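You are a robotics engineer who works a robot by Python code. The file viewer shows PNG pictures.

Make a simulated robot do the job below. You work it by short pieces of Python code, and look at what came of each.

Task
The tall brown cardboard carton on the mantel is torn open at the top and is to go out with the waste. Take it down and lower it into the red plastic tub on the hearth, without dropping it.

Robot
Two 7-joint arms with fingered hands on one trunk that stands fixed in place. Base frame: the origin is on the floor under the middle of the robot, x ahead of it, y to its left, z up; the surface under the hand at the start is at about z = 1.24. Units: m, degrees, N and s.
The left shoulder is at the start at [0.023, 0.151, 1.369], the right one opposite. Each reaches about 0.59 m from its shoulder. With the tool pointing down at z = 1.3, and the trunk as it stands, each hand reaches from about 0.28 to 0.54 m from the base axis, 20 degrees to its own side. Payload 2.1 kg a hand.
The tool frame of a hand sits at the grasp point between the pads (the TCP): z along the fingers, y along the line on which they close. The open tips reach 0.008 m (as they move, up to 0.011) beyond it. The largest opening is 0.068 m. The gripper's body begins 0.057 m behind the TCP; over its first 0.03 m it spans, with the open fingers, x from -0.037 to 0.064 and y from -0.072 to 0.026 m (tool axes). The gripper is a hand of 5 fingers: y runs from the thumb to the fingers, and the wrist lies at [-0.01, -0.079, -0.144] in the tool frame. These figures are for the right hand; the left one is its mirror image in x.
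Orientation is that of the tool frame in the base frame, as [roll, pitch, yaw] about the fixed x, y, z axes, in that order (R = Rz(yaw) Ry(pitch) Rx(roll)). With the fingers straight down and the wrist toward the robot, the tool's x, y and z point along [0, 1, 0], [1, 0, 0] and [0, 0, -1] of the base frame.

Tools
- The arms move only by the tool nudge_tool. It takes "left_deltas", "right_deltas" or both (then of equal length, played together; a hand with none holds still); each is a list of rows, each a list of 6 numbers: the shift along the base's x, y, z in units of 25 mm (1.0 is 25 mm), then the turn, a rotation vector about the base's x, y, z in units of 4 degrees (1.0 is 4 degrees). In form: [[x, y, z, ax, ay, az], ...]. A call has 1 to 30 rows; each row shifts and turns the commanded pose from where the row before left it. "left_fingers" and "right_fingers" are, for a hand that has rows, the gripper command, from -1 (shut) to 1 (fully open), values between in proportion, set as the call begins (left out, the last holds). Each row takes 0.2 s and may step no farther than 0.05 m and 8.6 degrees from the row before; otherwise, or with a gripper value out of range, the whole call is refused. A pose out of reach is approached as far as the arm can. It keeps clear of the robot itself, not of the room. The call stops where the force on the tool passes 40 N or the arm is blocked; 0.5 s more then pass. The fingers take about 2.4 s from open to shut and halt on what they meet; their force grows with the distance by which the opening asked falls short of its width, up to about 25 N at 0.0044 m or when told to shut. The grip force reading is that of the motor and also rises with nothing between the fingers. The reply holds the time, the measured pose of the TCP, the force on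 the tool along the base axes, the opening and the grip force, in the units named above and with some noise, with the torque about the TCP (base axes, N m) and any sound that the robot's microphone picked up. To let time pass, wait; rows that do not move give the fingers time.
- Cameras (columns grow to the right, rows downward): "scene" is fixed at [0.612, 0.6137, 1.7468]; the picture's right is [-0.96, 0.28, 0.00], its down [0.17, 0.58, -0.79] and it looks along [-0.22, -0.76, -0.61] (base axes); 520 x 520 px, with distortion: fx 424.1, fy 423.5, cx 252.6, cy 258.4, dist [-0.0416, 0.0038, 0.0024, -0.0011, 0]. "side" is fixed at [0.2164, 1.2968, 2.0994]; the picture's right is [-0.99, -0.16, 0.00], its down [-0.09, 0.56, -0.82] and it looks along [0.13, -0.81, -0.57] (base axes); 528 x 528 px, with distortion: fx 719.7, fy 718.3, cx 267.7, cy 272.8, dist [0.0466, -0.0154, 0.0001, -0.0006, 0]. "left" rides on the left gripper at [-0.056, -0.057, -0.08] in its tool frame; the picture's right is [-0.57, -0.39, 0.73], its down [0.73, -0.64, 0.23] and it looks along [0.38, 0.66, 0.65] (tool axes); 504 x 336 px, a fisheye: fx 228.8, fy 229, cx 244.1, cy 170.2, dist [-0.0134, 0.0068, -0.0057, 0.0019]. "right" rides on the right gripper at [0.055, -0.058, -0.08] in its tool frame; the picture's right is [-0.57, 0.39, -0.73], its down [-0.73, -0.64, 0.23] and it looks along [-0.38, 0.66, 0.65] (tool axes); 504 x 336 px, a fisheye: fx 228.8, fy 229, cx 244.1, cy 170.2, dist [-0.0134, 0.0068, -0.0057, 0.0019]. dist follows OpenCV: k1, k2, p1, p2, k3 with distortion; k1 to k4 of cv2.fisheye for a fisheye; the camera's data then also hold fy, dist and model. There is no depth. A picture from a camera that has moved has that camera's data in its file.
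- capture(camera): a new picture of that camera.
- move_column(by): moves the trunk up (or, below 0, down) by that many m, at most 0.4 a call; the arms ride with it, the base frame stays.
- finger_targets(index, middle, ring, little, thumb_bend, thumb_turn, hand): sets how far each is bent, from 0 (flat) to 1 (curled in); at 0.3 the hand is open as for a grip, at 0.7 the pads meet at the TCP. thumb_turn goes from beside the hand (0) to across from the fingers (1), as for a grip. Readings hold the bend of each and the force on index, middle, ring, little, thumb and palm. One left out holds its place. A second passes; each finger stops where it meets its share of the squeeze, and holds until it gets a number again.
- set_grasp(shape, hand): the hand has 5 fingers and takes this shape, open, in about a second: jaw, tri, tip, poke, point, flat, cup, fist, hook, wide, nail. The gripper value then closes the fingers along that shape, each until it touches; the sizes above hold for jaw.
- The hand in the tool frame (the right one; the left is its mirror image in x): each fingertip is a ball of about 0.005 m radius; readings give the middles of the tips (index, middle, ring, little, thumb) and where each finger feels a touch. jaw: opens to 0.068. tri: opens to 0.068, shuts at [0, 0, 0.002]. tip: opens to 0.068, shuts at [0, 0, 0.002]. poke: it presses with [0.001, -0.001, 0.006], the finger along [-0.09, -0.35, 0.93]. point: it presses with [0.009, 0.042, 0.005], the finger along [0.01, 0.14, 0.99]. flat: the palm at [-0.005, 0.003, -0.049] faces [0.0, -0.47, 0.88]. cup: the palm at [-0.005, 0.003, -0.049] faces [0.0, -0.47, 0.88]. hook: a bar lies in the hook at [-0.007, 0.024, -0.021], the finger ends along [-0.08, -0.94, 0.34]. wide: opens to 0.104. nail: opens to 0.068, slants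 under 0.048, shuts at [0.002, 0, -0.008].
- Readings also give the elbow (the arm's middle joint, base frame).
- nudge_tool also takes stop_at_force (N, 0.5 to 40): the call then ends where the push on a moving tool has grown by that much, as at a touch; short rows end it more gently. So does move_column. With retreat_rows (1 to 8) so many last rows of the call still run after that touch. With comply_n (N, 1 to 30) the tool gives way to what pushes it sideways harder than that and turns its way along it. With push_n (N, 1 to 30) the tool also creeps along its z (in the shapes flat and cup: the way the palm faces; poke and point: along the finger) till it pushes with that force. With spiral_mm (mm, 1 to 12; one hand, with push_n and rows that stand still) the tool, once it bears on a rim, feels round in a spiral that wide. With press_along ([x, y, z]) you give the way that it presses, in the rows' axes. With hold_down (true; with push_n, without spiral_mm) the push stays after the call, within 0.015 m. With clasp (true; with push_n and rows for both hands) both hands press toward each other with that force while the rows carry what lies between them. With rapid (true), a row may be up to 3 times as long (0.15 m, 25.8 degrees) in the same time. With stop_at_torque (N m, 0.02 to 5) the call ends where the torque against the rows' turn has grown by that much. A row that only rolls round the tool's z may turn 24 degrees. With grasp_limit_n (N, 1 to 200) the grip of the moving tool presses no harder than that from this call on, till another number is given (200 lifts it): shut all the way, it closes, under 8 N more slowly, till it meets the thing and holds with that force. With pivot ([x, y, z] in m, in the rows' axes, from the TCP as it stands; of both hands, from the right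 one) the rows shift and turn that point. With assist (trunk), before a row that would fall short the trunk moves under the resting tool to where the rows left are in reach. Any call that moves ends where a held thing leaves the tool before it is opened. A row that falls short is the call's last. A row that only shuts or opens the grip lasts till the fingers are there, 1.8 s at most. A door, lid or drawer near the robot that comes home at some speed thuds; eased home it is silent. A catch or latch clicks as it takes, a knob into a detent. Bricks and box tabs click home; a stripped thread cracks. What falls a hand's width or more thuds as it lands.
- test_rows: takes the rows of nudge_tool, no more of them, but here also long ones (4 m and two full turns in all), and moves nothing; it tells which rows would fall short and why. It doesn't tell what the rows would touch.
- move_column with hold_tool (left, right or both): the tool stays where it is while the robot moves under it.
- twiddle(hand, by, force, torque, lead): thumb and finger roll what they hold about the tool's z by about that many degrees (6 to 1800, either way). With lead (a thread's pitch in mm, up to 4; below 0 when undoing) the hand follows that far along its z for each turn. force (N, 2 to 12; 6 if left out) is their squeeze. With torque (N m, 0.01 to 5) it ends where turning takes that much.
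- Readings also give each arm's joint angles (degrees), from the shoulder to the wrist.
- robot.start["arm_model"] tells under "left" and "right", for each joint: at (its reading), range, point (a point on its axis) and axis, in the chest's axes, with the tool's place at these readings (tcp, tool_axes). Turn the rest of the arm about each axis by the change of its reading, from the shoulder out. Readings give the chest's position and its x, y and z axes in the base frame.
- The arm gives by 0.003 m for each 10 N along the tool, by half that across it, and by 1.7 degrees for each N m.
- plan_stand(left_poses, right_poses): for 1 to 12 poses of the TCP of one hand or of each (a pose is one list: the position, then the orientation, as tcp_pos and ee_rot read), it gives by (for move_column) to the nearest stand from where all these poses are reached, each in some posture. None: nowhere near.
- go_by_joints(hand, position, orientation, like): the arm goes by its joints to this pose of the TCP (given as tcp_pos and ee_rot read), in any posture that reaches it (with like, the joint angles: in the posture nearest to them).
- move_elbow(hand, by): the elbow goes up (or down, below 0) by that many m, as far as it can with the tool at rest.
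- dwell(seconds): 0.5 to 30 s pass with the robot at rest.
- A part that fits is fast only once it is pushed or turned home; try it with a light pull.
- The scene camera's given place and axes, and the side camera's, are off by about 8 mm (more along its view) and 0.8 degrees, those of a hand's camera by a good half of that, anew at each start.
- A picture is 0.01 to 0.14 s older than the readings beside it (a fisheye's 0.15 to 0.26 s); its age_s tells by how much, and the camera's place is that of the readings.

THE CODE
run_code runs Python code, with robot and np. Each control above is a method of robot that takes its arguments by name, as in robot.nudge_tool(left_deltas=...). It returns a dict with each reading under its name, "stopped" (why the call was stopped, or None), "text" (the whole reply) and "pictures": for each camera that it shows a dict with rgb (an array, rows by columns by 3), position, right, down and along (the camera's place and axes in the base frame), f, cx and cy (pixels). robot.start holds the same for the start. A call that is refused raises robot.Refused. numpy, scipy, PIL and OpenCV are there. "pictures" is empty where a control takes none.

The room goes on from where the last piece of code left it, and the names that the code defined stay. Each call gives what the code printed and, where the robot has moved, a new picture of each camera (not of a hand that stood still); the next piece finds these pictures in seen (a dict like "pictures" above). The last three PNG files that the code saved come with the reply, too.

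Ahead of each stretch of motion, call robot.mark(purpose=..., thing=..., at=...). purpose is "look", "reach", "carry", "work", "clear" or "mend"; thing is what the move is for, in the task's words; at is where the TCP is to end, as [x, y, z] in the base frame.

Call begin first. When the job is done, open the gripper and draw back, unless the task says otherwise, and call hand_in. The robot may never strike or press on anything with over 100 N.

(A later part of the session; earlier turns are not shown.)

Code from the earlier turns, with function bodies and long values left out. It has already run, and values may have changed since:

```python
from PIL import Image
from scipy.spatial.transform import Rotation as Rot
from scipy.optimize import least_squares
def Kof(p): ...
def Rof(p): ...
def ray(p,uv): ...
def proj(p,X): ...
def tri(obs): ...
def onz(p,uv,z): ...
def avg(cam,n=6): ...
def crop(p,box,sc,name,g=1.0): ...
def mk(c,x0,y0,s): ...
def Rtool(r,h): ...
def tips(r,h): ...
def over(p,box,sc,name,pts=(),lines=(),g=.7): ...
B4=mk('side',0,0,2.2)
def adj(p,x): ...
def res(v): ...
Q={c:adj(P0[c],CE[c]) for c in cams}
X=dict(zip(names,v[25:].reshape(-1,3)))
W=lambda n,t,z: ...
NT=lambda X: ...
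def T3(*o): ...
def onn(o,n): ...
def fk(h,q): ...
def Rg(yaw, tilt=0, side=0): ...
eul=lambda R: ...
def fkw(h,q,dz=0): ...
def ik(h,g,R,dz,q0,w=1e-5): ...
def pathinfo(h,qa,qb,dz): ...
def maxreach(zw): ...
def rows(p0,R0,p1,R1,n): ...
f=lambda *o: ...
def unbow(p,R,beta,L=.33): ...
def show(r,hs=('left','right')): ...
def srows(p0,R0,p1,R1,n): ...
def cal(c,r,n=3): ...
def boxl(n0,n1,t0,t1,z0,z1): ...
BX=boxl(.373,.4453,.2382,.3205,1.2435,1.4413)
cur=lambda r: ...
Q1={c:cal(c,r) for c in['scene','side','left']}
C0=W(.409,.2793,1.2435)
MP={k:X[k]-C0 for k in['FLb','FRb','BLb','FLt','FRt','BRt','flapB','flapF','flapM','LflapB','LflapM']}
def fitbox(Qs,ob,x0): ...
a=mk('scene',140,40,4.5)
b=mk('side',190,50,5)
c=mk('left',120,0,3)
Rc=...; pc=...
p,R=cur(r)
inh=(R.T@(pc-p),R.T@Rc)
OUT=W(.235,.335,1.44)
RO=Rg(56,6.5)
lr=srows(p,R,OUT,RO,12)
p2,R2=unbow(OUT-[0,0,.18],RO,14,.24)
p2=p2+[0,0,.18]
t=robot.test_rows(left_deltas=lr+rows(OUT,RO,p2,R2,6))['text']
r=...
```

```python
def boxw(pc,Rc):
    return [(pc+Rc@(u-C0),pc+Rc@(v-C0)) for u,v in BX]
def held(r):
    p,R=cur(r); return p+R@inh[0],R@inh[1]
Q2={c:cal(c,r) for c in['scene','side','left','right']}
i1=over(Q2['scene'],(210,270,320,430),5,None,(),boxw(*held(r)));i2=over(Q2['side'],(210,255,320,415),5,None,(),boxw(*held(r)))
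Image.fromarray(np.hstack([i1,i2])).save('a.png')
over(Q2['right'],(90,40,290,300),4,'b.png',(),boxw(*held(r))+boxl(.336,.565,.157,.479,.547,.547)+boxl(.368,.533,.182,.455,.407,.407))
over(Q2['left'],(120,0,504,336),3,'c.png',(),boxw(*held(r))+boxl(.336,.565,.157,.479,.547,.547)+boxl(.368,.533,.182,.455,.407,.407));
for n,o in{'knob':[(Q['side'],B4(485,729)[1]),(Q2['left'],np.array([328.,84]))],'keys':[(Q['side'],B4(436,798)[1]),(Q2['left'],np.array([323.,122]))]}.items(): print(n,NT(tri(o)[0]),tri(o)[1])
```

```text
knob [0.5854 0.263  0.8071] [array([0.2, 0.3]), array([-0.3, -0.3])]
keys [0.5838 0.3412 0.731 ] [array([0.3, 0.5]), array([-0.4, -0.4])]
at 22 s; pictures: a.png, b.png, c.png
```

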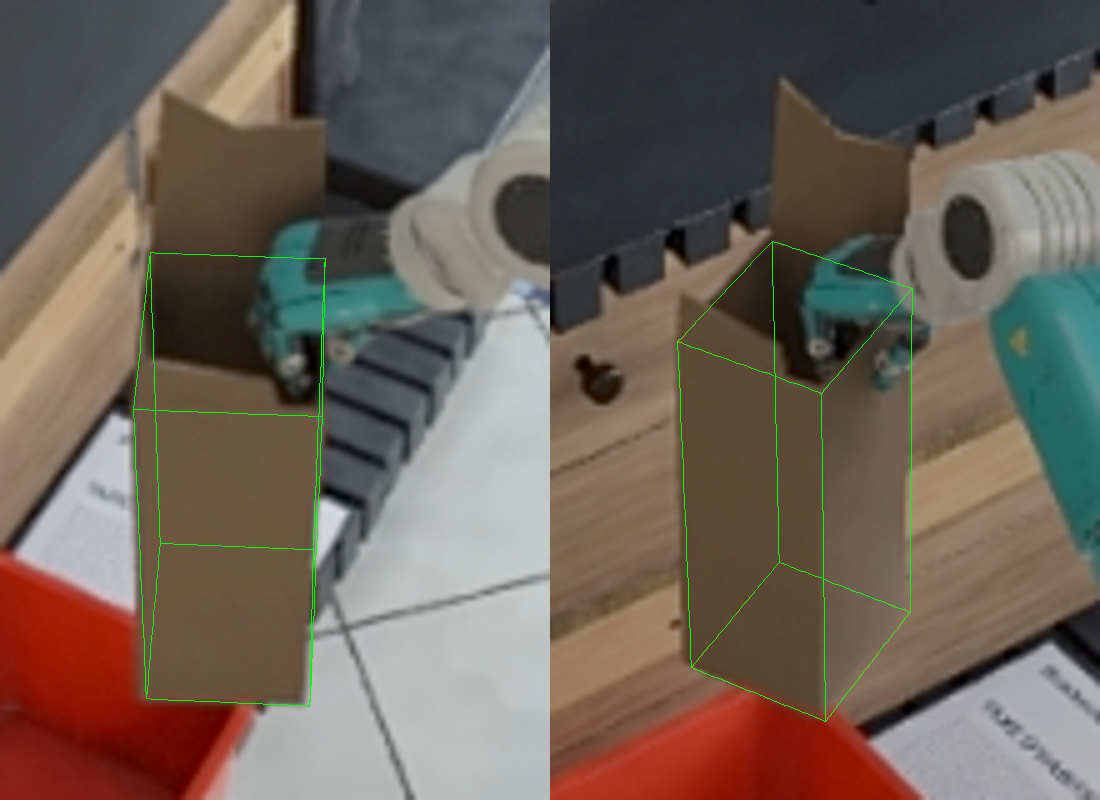

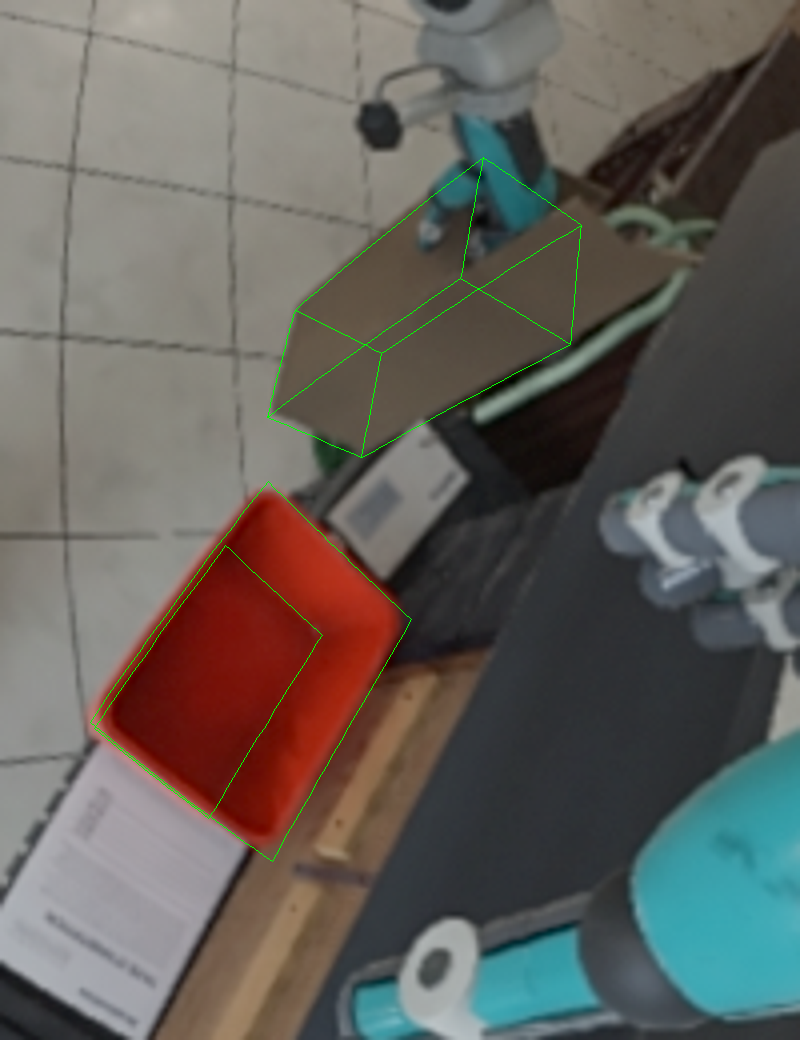

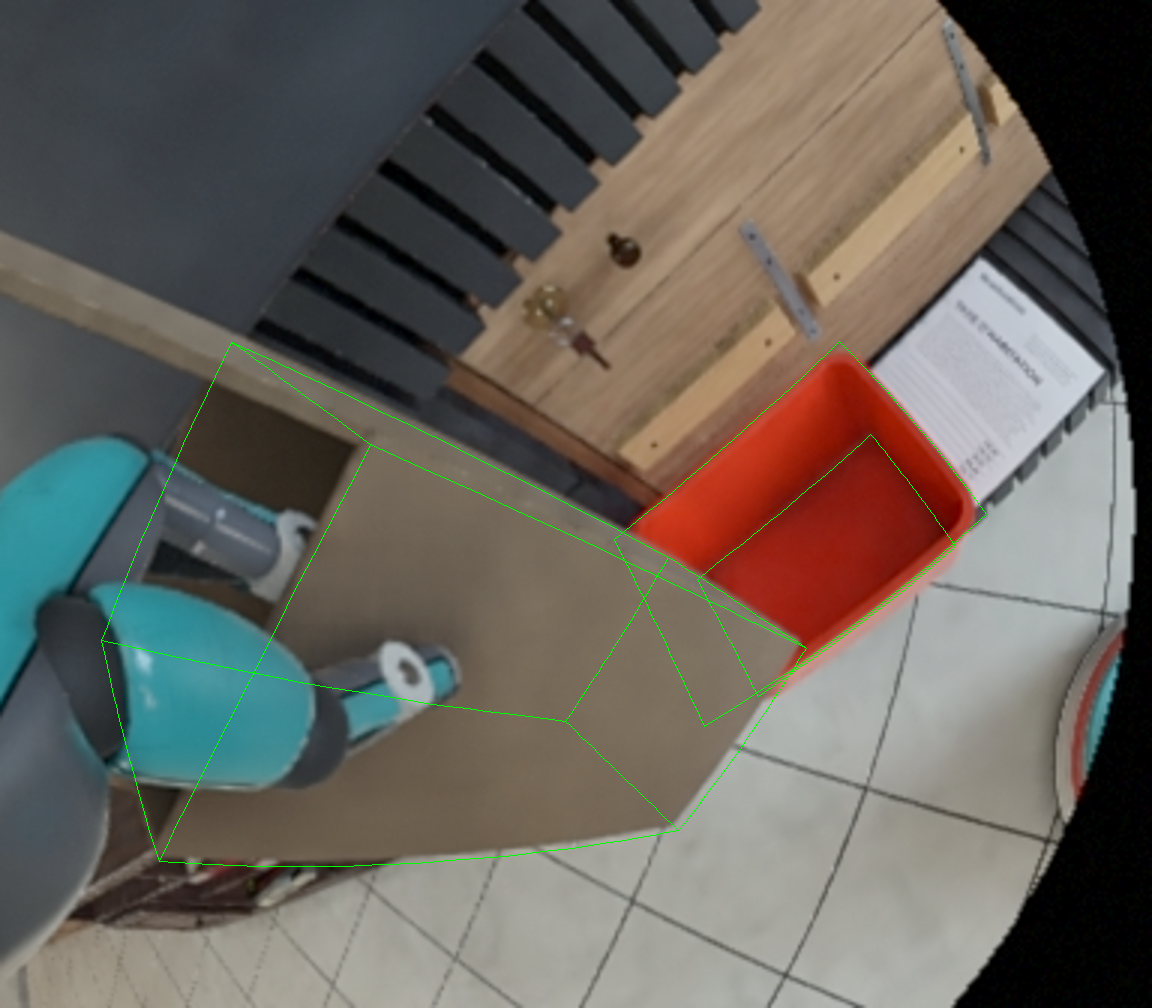

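```python
r=robot.move_column(by=-.32); show(r); print(r['left_touch'])
p,R=cur(r)
for n,t,yaw in[(.41,.285,56),(.41,.27,56),(.405,.26,52)]:
    OV=W(n,t,p[2]); RV=Rg(yaw,6)
    sh=np.array(r['chest position'])+np.array(r['chest axes']).T@[.0153,.152,0]
    print(n,t,np.linalg.norm(OV+RV@[.01,-.079,-.144]-sh).round(3),robot.test_rows(left_deltas=srows(p,R,OV,RV,12))['text'].split('\n')[0])
    print({k:NT(OV+RV@(inh[0]+inh[1]@MP[k])).round(3) for k in['FLb','FRb','BLb','BRb','flapB']})
```

```text
stopped None t 26.8 chest [0.0575, -0.0011, 0.8692] [-0.107, 0.796] bow 14.0
left [0.4018, 0.0709, 0.7615] nt [0.234  0.3342 0.7615] [173.5, 0.0, 55.8] F [-0.4, -0.3, -0.1] T [0.02, 0.02, 0.04] w 0.0 14.8 [10.2, 2.4, 1.7, 0.8, 15.1, 0.0] 
   q [68.6, 36.5, -36.5, 119.7, 56.0, -89.2, 23.6] elbow nt [-0.0259  0.3575  0.7752]
right [0.202, -0.1522, 0.9944] nt [0.2505 0.0352 0.9944] [179.8, -0.1, 129.8] F [-0.6, -0.3, -0.1] T [-0.04, 0.0, -0.01] w 0.0675 0.1 [0.0, 0.1, 0.0, 0.0, 0.0, 0.1] 
   q [30.8, 122.6, 49.4, 107.9, 148.8, -90.8, 11.4] elbow nt [ 0.2639 -0.1942  0.9949]
[[-0.004, -0.0008, 0.0035], [0.0069, -0.0021, -0.0002], [0.0173, -0.0034, -0.0007], [0.0263, -0.0048, -0.0085], [0.0004, -0.0039, 0.0018]]
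0.41 0.285 0.392 every row is in reach
{'FLb': array([0.385, 0.326, 0.59 ]), 'FRb': array([0.42 , 0.252, 0.592]), 'BLb': array([0.45 , 0.358, 0.59 ]), 'BRb': array([0.486, 0.283, 0.591]), 'flapB': array([0.478, 0.287, 0.88 ])}
0.41 0.27 0.387 every row is in reach
{'FLb': array([0.385, 0.311, 0.59 ]), 'FRb': array([0.42 , 0.237, 0.592]), 'BLb': array([0.45 , 0.343, 0.59 ]), 'BRb': array([0.486, 0.268, 0.591]), 'flapB': array([0.478, 0.272, 0.88 ])}
0.405 0.26 0.381 every row is in reach
{'FLb': array([0.383, 0.303, 0.59 ]), 'FRb': array([0.413, 0.226, 0.592]), 'BLb': array([0.45, 0.33, 0.59]), 'BRb': array([0.48 , 0.253, 0.591]), 'flapB': array([0.473, 0.257, 0.88 ])}
at 27 s; pictures: scene, right, left, side
```

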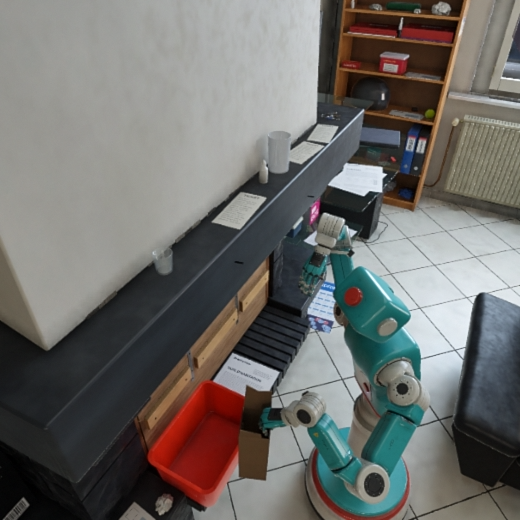

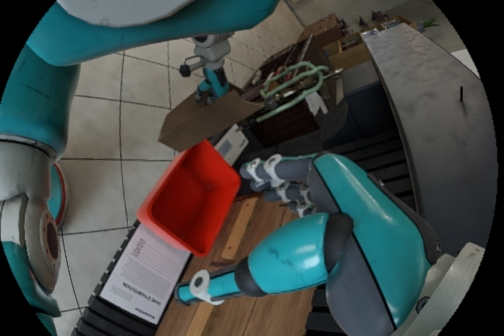

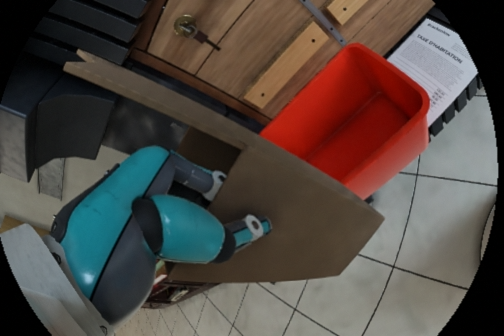

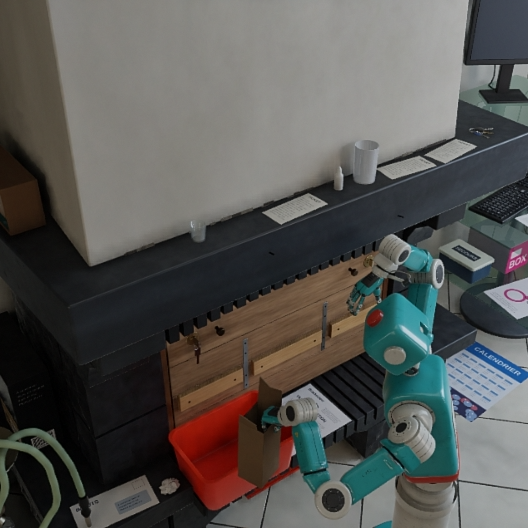

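```python
OV=W(.42,.283,.752); RV=Rg(54,5.5)
lr=srows(p,R,OV,RV,13); t=robot.test_rows(left_deltas=lr)['text']; print(t); assert t.startswith('every')
r=robot.nudge_tool(left_deltas=lr); show(r,['left'])
Q3={c:cal(c,r) for c in['scene','side','left','right']}
TUB=boxl(.336,.565,.157,.479,.547,.547)+boxl(.368,.533,.182,.455,.407,.407)
def views(Q3,L):
    i1=over(Q3['scene'],(140,340,280,520),4.5,None,(),L);i2=over(Q3['side'],(160,335,310,515),4.5,None,(),L)
    Image.fromarray(np.hstack([i1,i2])).save('a.png')
    over(Q3['right'],(120,100,300,270),5,'b.png',(),L); over(Q3['left'],(120,0,504,336),3,'c.png',(),L)
views(Q3,boxw(*held(r))+TUB)
```

```text
every row is in reach
left fingertips at the last pose, as now bent (base frame): [[0.498, -0.102, 0.748], [0.504, -0.091, 0.75], [0.509, -0.082, 0.75], [0.512, -0.073, 0.758], [0.495, -0.093, 0.748]]
stopped None t 30.6 chest [0.0574, -0.0034, 0.8687] [-0.107, 0.796] bow 14.1
left [0.4987, -0.0986, 0.7504] nt [0.4224 0.2829 0.7504] [174.3, 0.2, 54.1] F [-0.6, 0.7, -1.1] T [0.04, 0.05, 0.0] w 0.0 15.2 [9.9, 2.7, 0.7, 0.9, 14.1, 0.0] 
   q [92.9, -6.3, -58.5, 53.0, 49.0, -66.7, 16.2] elbow nt [0.1286 0.2797 0.8384]
at 31 s; pictures: scene, left, side, a.png, b.png, c.png
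```

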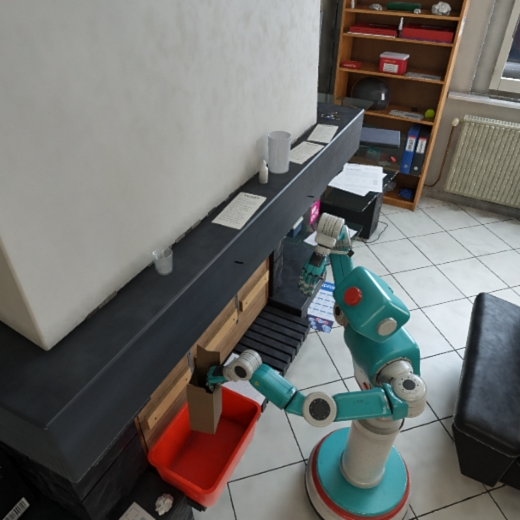

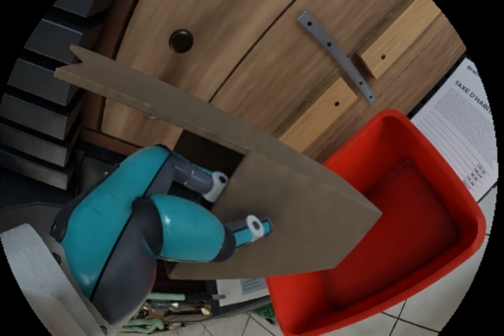

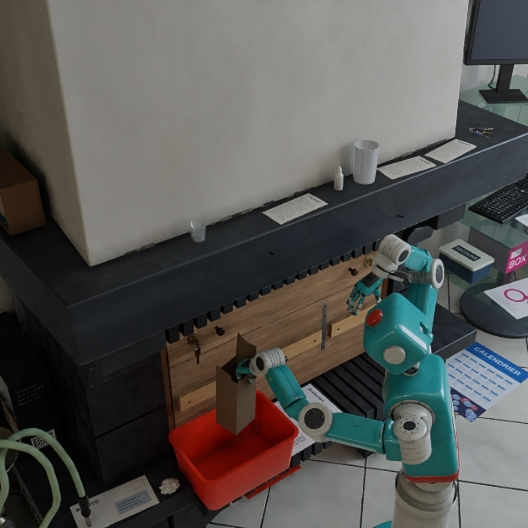

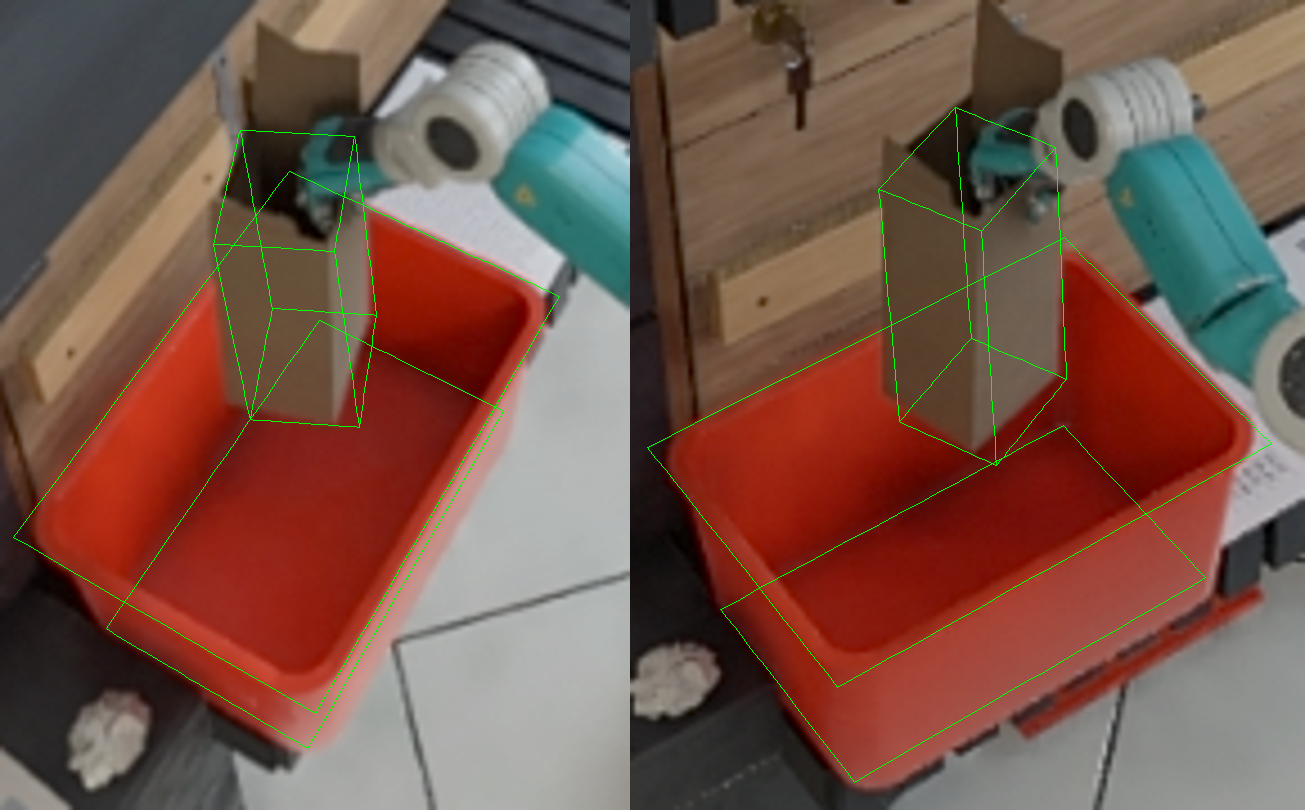

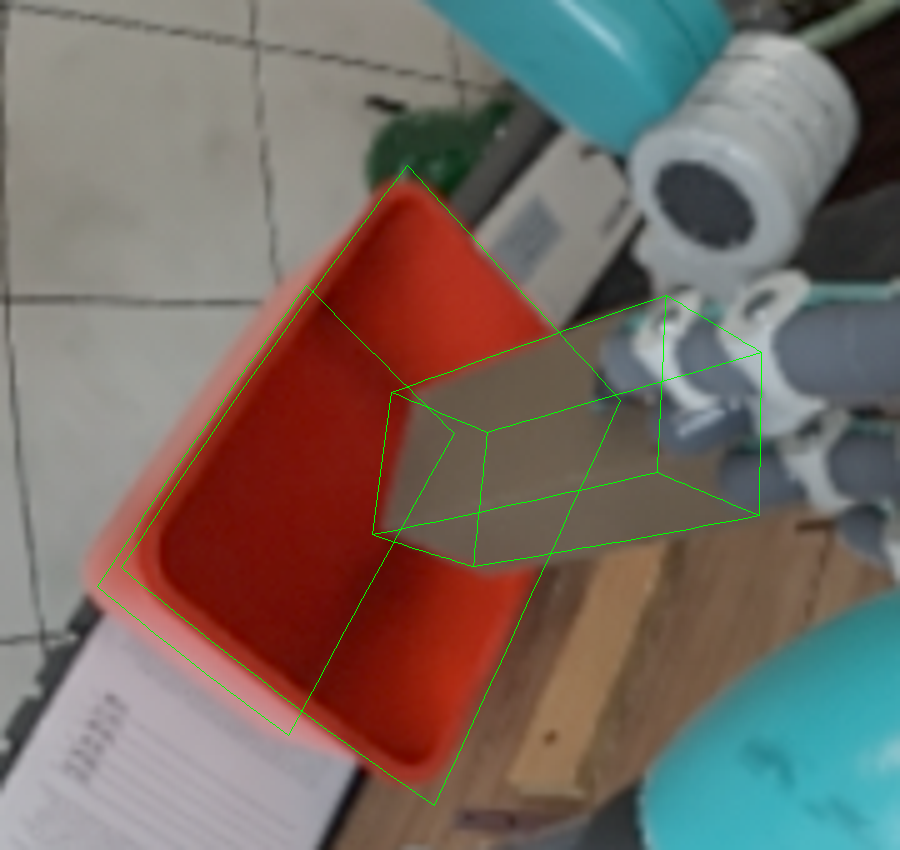

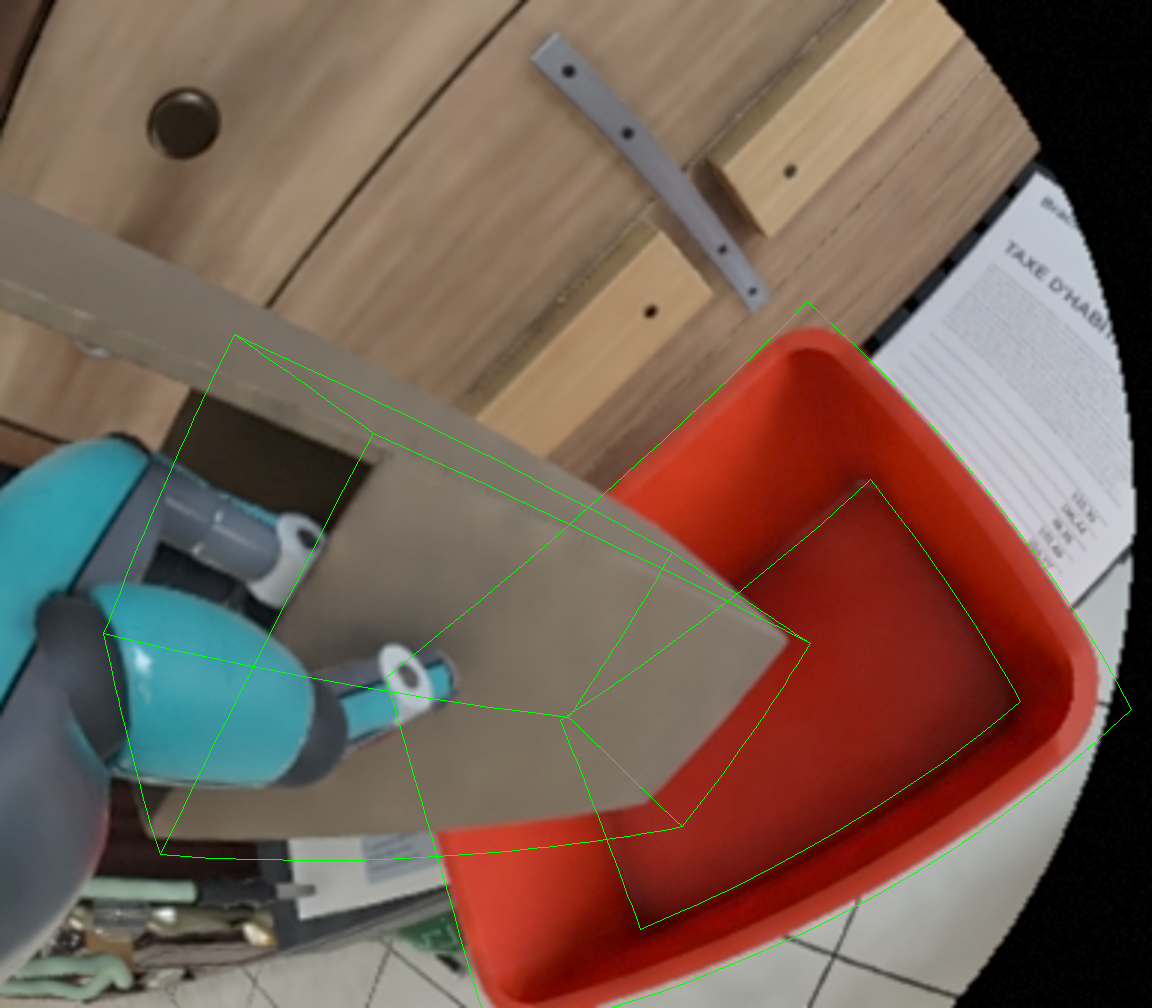

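```python
a=mk('scene',140,340,4.5);b=mk('side',160-140,335,4.5);c=mk('left',120,0,3);d=mk('right',120,100,5)
pc,Rc=held(r)
pc,Rc=fitbox(Q3,{'FLb':[a(334,421),b(974,451),c(652,802),d(414,397)],'FRb':[b(1062,377),c(788,637),d(381,531)],'BLb':[a(227,404),b(884,392)],'FLt':[c(148,836)],'FRt':[c(384,459)],'flapB':[a(258,18)],'flapF':[a(359,54),b(1061,50)],'LflapB':[a(210,198),b(884,136)]},np.r_[pc,Rot.from_matrix(Rc).as_rotvec()])
p,R=cur(r); inh=(R.T@(pc-p),R.T@Rc); print(r['left_touch'],r['left_fingertips'],r['left_bend'])
```

```text
rms 0.59 bottom centre [0.4579 0.302  0.5843] up [-2.0982 -0.6842] yaw 15.5
{'FLb': array([0.412, 0.332, 0.582]), 'FRb': array([0.434, 0.252, 0.583]), 'BLb': array([0.481, 0.352, 0.586]), 'BRb': array([0.504, 0.272, 0.586]), 'flapB': array([0.484, 0.27 , 0.874])}
[[-0.0041, -0.0012, 0.0011], [0.0079, -0.0022, -0.0001], [0.0177, -0.0036, 0.0002], [0.027, -0.004, -0.0074], [0.0002, -0.0047, 0.0024]] [[-0.0042, 0.0005, 0.0023], [0.0084, 0.0009, 0.0001], [0.018, -0.0008, -0.0005], [0.0268, -0.0013, -0.0074], [0.0002, -0.0073, 0.0028]] [0.7, 0.72, 0.72, 0.72, 0.69, 1.0]
at 31 s; pictures: none, as the robot has not moved
```

```python
robot.mark(purpose='carry',thing='tall brown cardboard carton',at=list(map(float,W(.417,.283,.574))))
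r=robot.move_column(by=-.075); show(r)
if r['stopped'] is None:
    p,R=cur(r); LOW=W(.416,.283,.592); RW=Rg(54,3.8)
    lr=srows(p,R,LOW,RW,8); t=robot.test_rows(left_deltas=lr+[[0,0,-1,0,0,0]])['text']; print(t); assert t.startswith('every')
    r=robot.nudge_tool(left_deltas=lr); show(r,['left'])
Q3={c:cal(c,r) for c in['scene','side','left','right']}; views(Q3,boxw(*held(r))+TUB)
pc,Rc=held(r); print(NT(pc),np.degrees(NT(Rc[:,2])[:2]))
```

```text
stopped None t 32.0 chest [0.0723, -0.0018, 0.7946] [-0.032, 0.871] bow 18.1
left [0.4985, -0.0963, 0.6747] nt [0.4206 0.2844 0.6747] [174.4, 0.1, 54.1] F [1.0, -0.4, -0.9] T [0.04, 0.01, -0.02] w 0.0 15.2 [10.0, 2.7, 0.6, 0.9, 14.2, 0.0] 
   q [86.4, -10.7, -40.1, 62.8, 30.6, -78.5, 11.3] elbow nt [0.1413 0.2711 0.7268]
right [0.2006, -0.1532, 0.9182] nt [0.2502 0.0335 0.9182] [179.9, -0.2, 129.8] F [-0.3, -0.1, 0.5] T [0.01, 0.04, 0.04] w 0.0675 0.1 [0.0, 0.1, 0.1, 0.1, 0.0, 0.0] 
   q [38.4, 122.7, 49.0, 108.2, 151.1, -92.7, 12.8] elbow nt [ 0.2674 -0.1906  0.9194]
every row is in reach
left fingertips at the last pose, as now bent (base frame): [[0.493, -0.099, 0.566], [0.5, -0.089, 0.568], [0.505, -0.08, 0.568], [0.509, -0.072, 0.576], [0.489, -0.091, 0.565]]
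stopped None t 34.1 chest [0.0725, -0.0017, 0.7949] [-0.032, 0.871] bow 18.1
left [0.4946, -0.0943, 0.5945] nt [0.4164 0.2831 0.5945] [176.1, 0.1, 54.1] F [-0.6, -0.4, -0.4] T [0.02, 0.03, -0.02] w 0.0 14.8 [10.0, 2.2, 1.1, 0.8, 14.2, 0.1] 
   q [85.5, -1.5, -66.1, 61.6, 43.3, -60.3, 22.7] elbow nt [0.119  0.2947 0.7153]
[0.4467 0.3016 0.4273] [-0.3057 -0.4982]
at 34 s; pictures: scene, right, left, side, a.png, b.png, c.png
```

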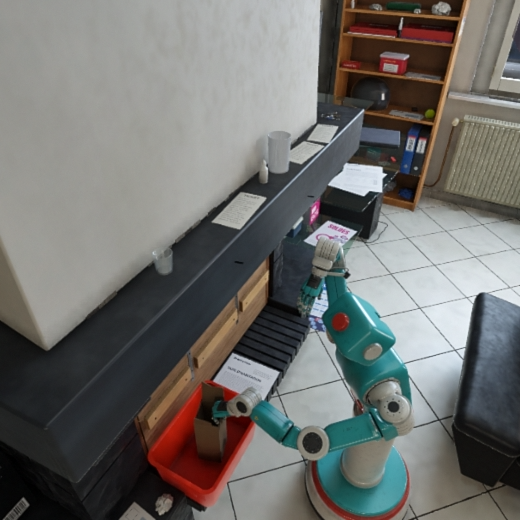

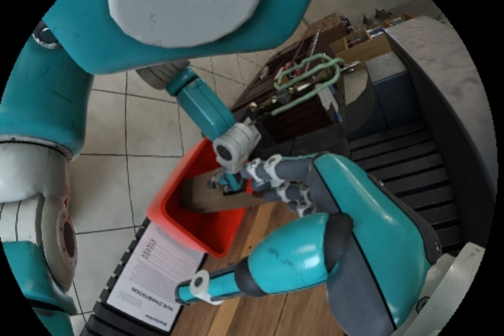

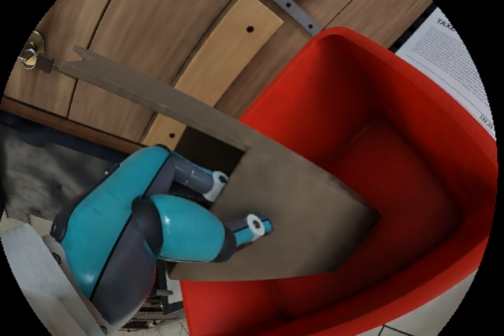

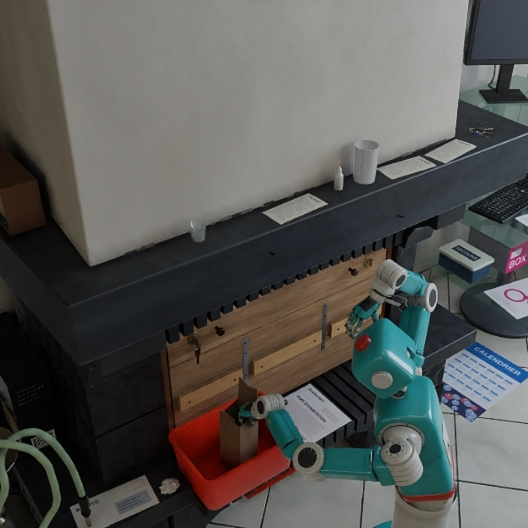

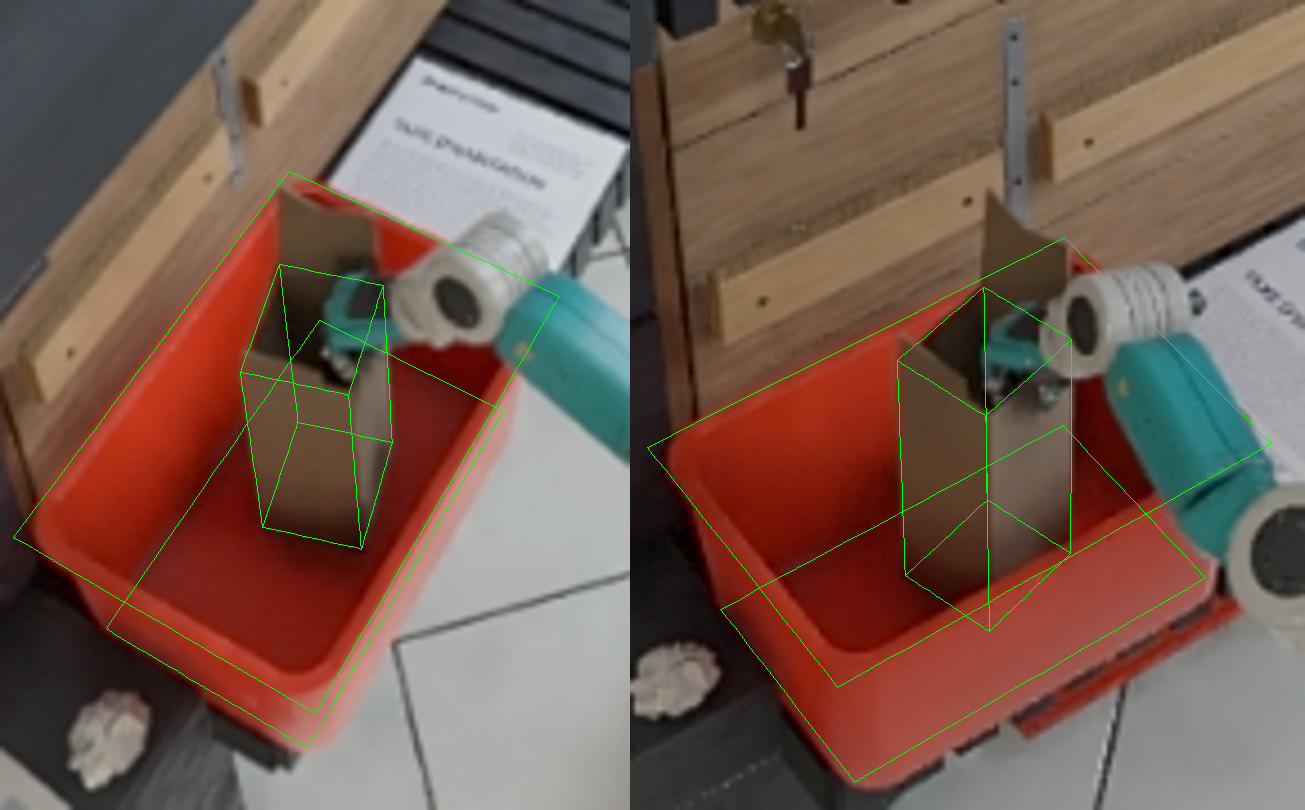

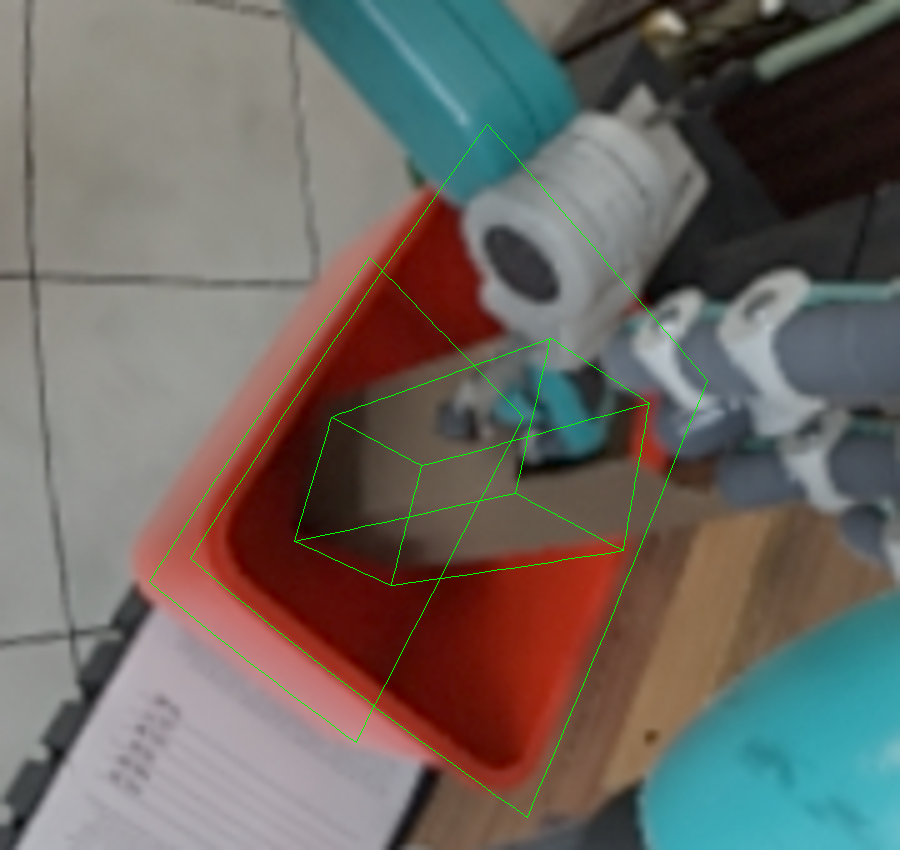

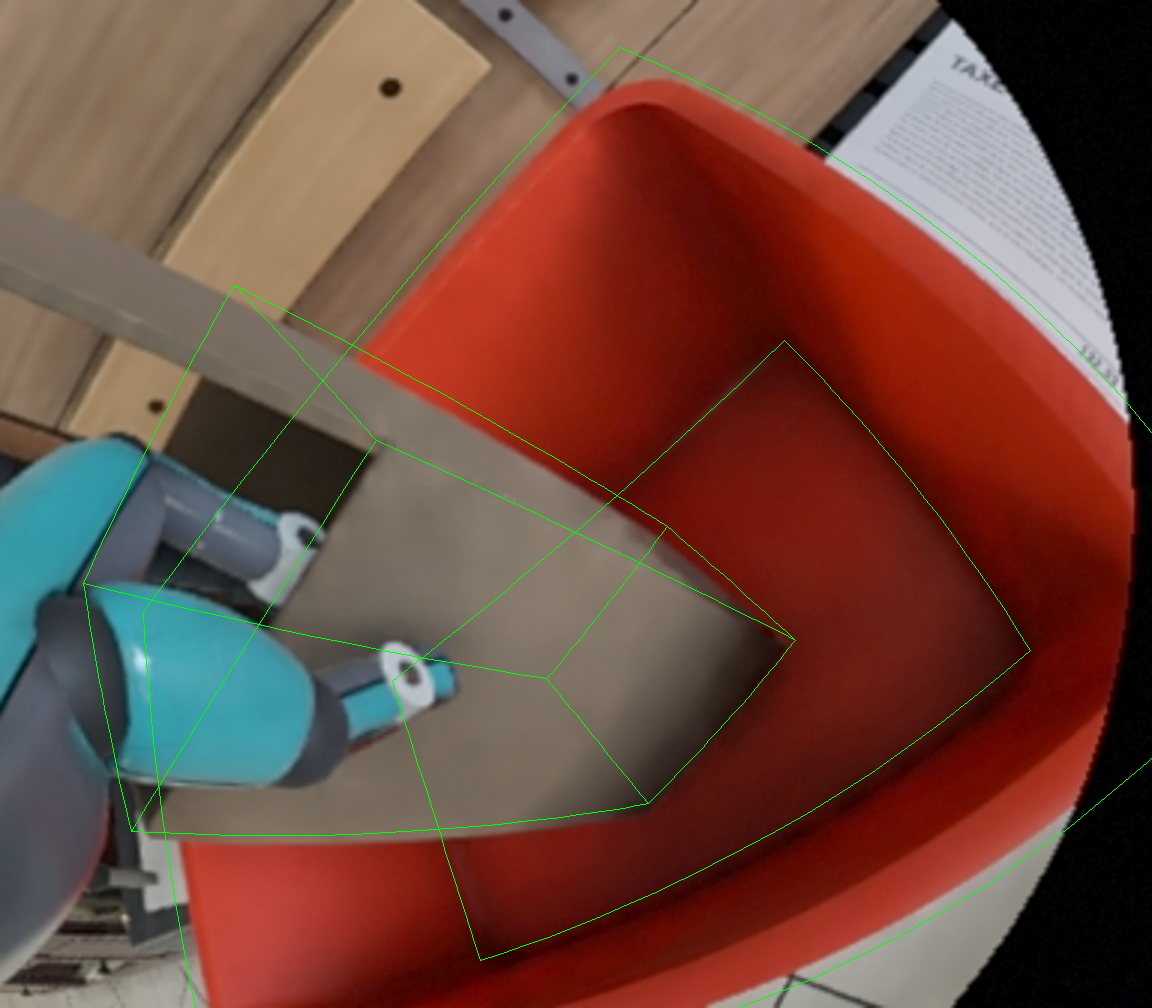

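```python
r=robot.nudge_tool(left_deltas=[[0,0,-.16,0,0,0]]*3+[[0,0,-.07,0,0,0]]*12,stop_at_force=2); show(r,['left']); print(r['text'][:400])
pc,Rc=held(r); print(NT(pc))
Q3={c:cal(c,r) for c in['scene','side','left','right']}; views(Q3,boxw(*held(r))+TUB)
```

```text
stopped stopped in row 13 (left hand): the force on the tool changed by as much as was asked; the commanded pose now lies on the row's line, as far along as the tool got t 37.2 chest [0.0724, -0.0016, 0.7944] [-0.032, 0.871] bow 18.1
left [0.4956, -0.0946, 0.5664] nt [0.4173 0.2835 0.5664] [176.1, 0.1, 54.1] F [-0.5, -0.4, 1.2] T [0.02, 0.0, -0.03] w 0.0 15.7 [10.0, 3.0, 0.7, 0.8, 14.4, 0.0] 
   q [88.4, -0.9, -78.5, 57.9, 49.9, -51.3, 27.3] elbow nt [0.1243 0.2954 0.7205]
time_s: 37.2
left_tcp_pos: [0.4956, -0.0946, 0.5664]
left_ee_rot: [176.1, 0.1, 54.1]
left_force: [-0.5, -0.4, 1.2]
left_torque: [0.02, 0.0, -0.03]
left_width: 0.0
left_grip_force: 15.7
left_shape: jaw
left_bend: [0.7, 0.72, 0.71, 0.73, 0.69, 1.0]
left_finger forces: [10.0, 3.0, 0.7, 0.8, 14.4, 0.0]
left_fingertips: [[-0.0032, 0.0004, 0.0036], [0.0065, 0.0007, 0.0013], [0.0195, -0.0001, 0.0015], [0
[0.4477 0.3021 0.3992]
at 37 s; pictures: scene, left, side, a.png, b.png, c.png
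```

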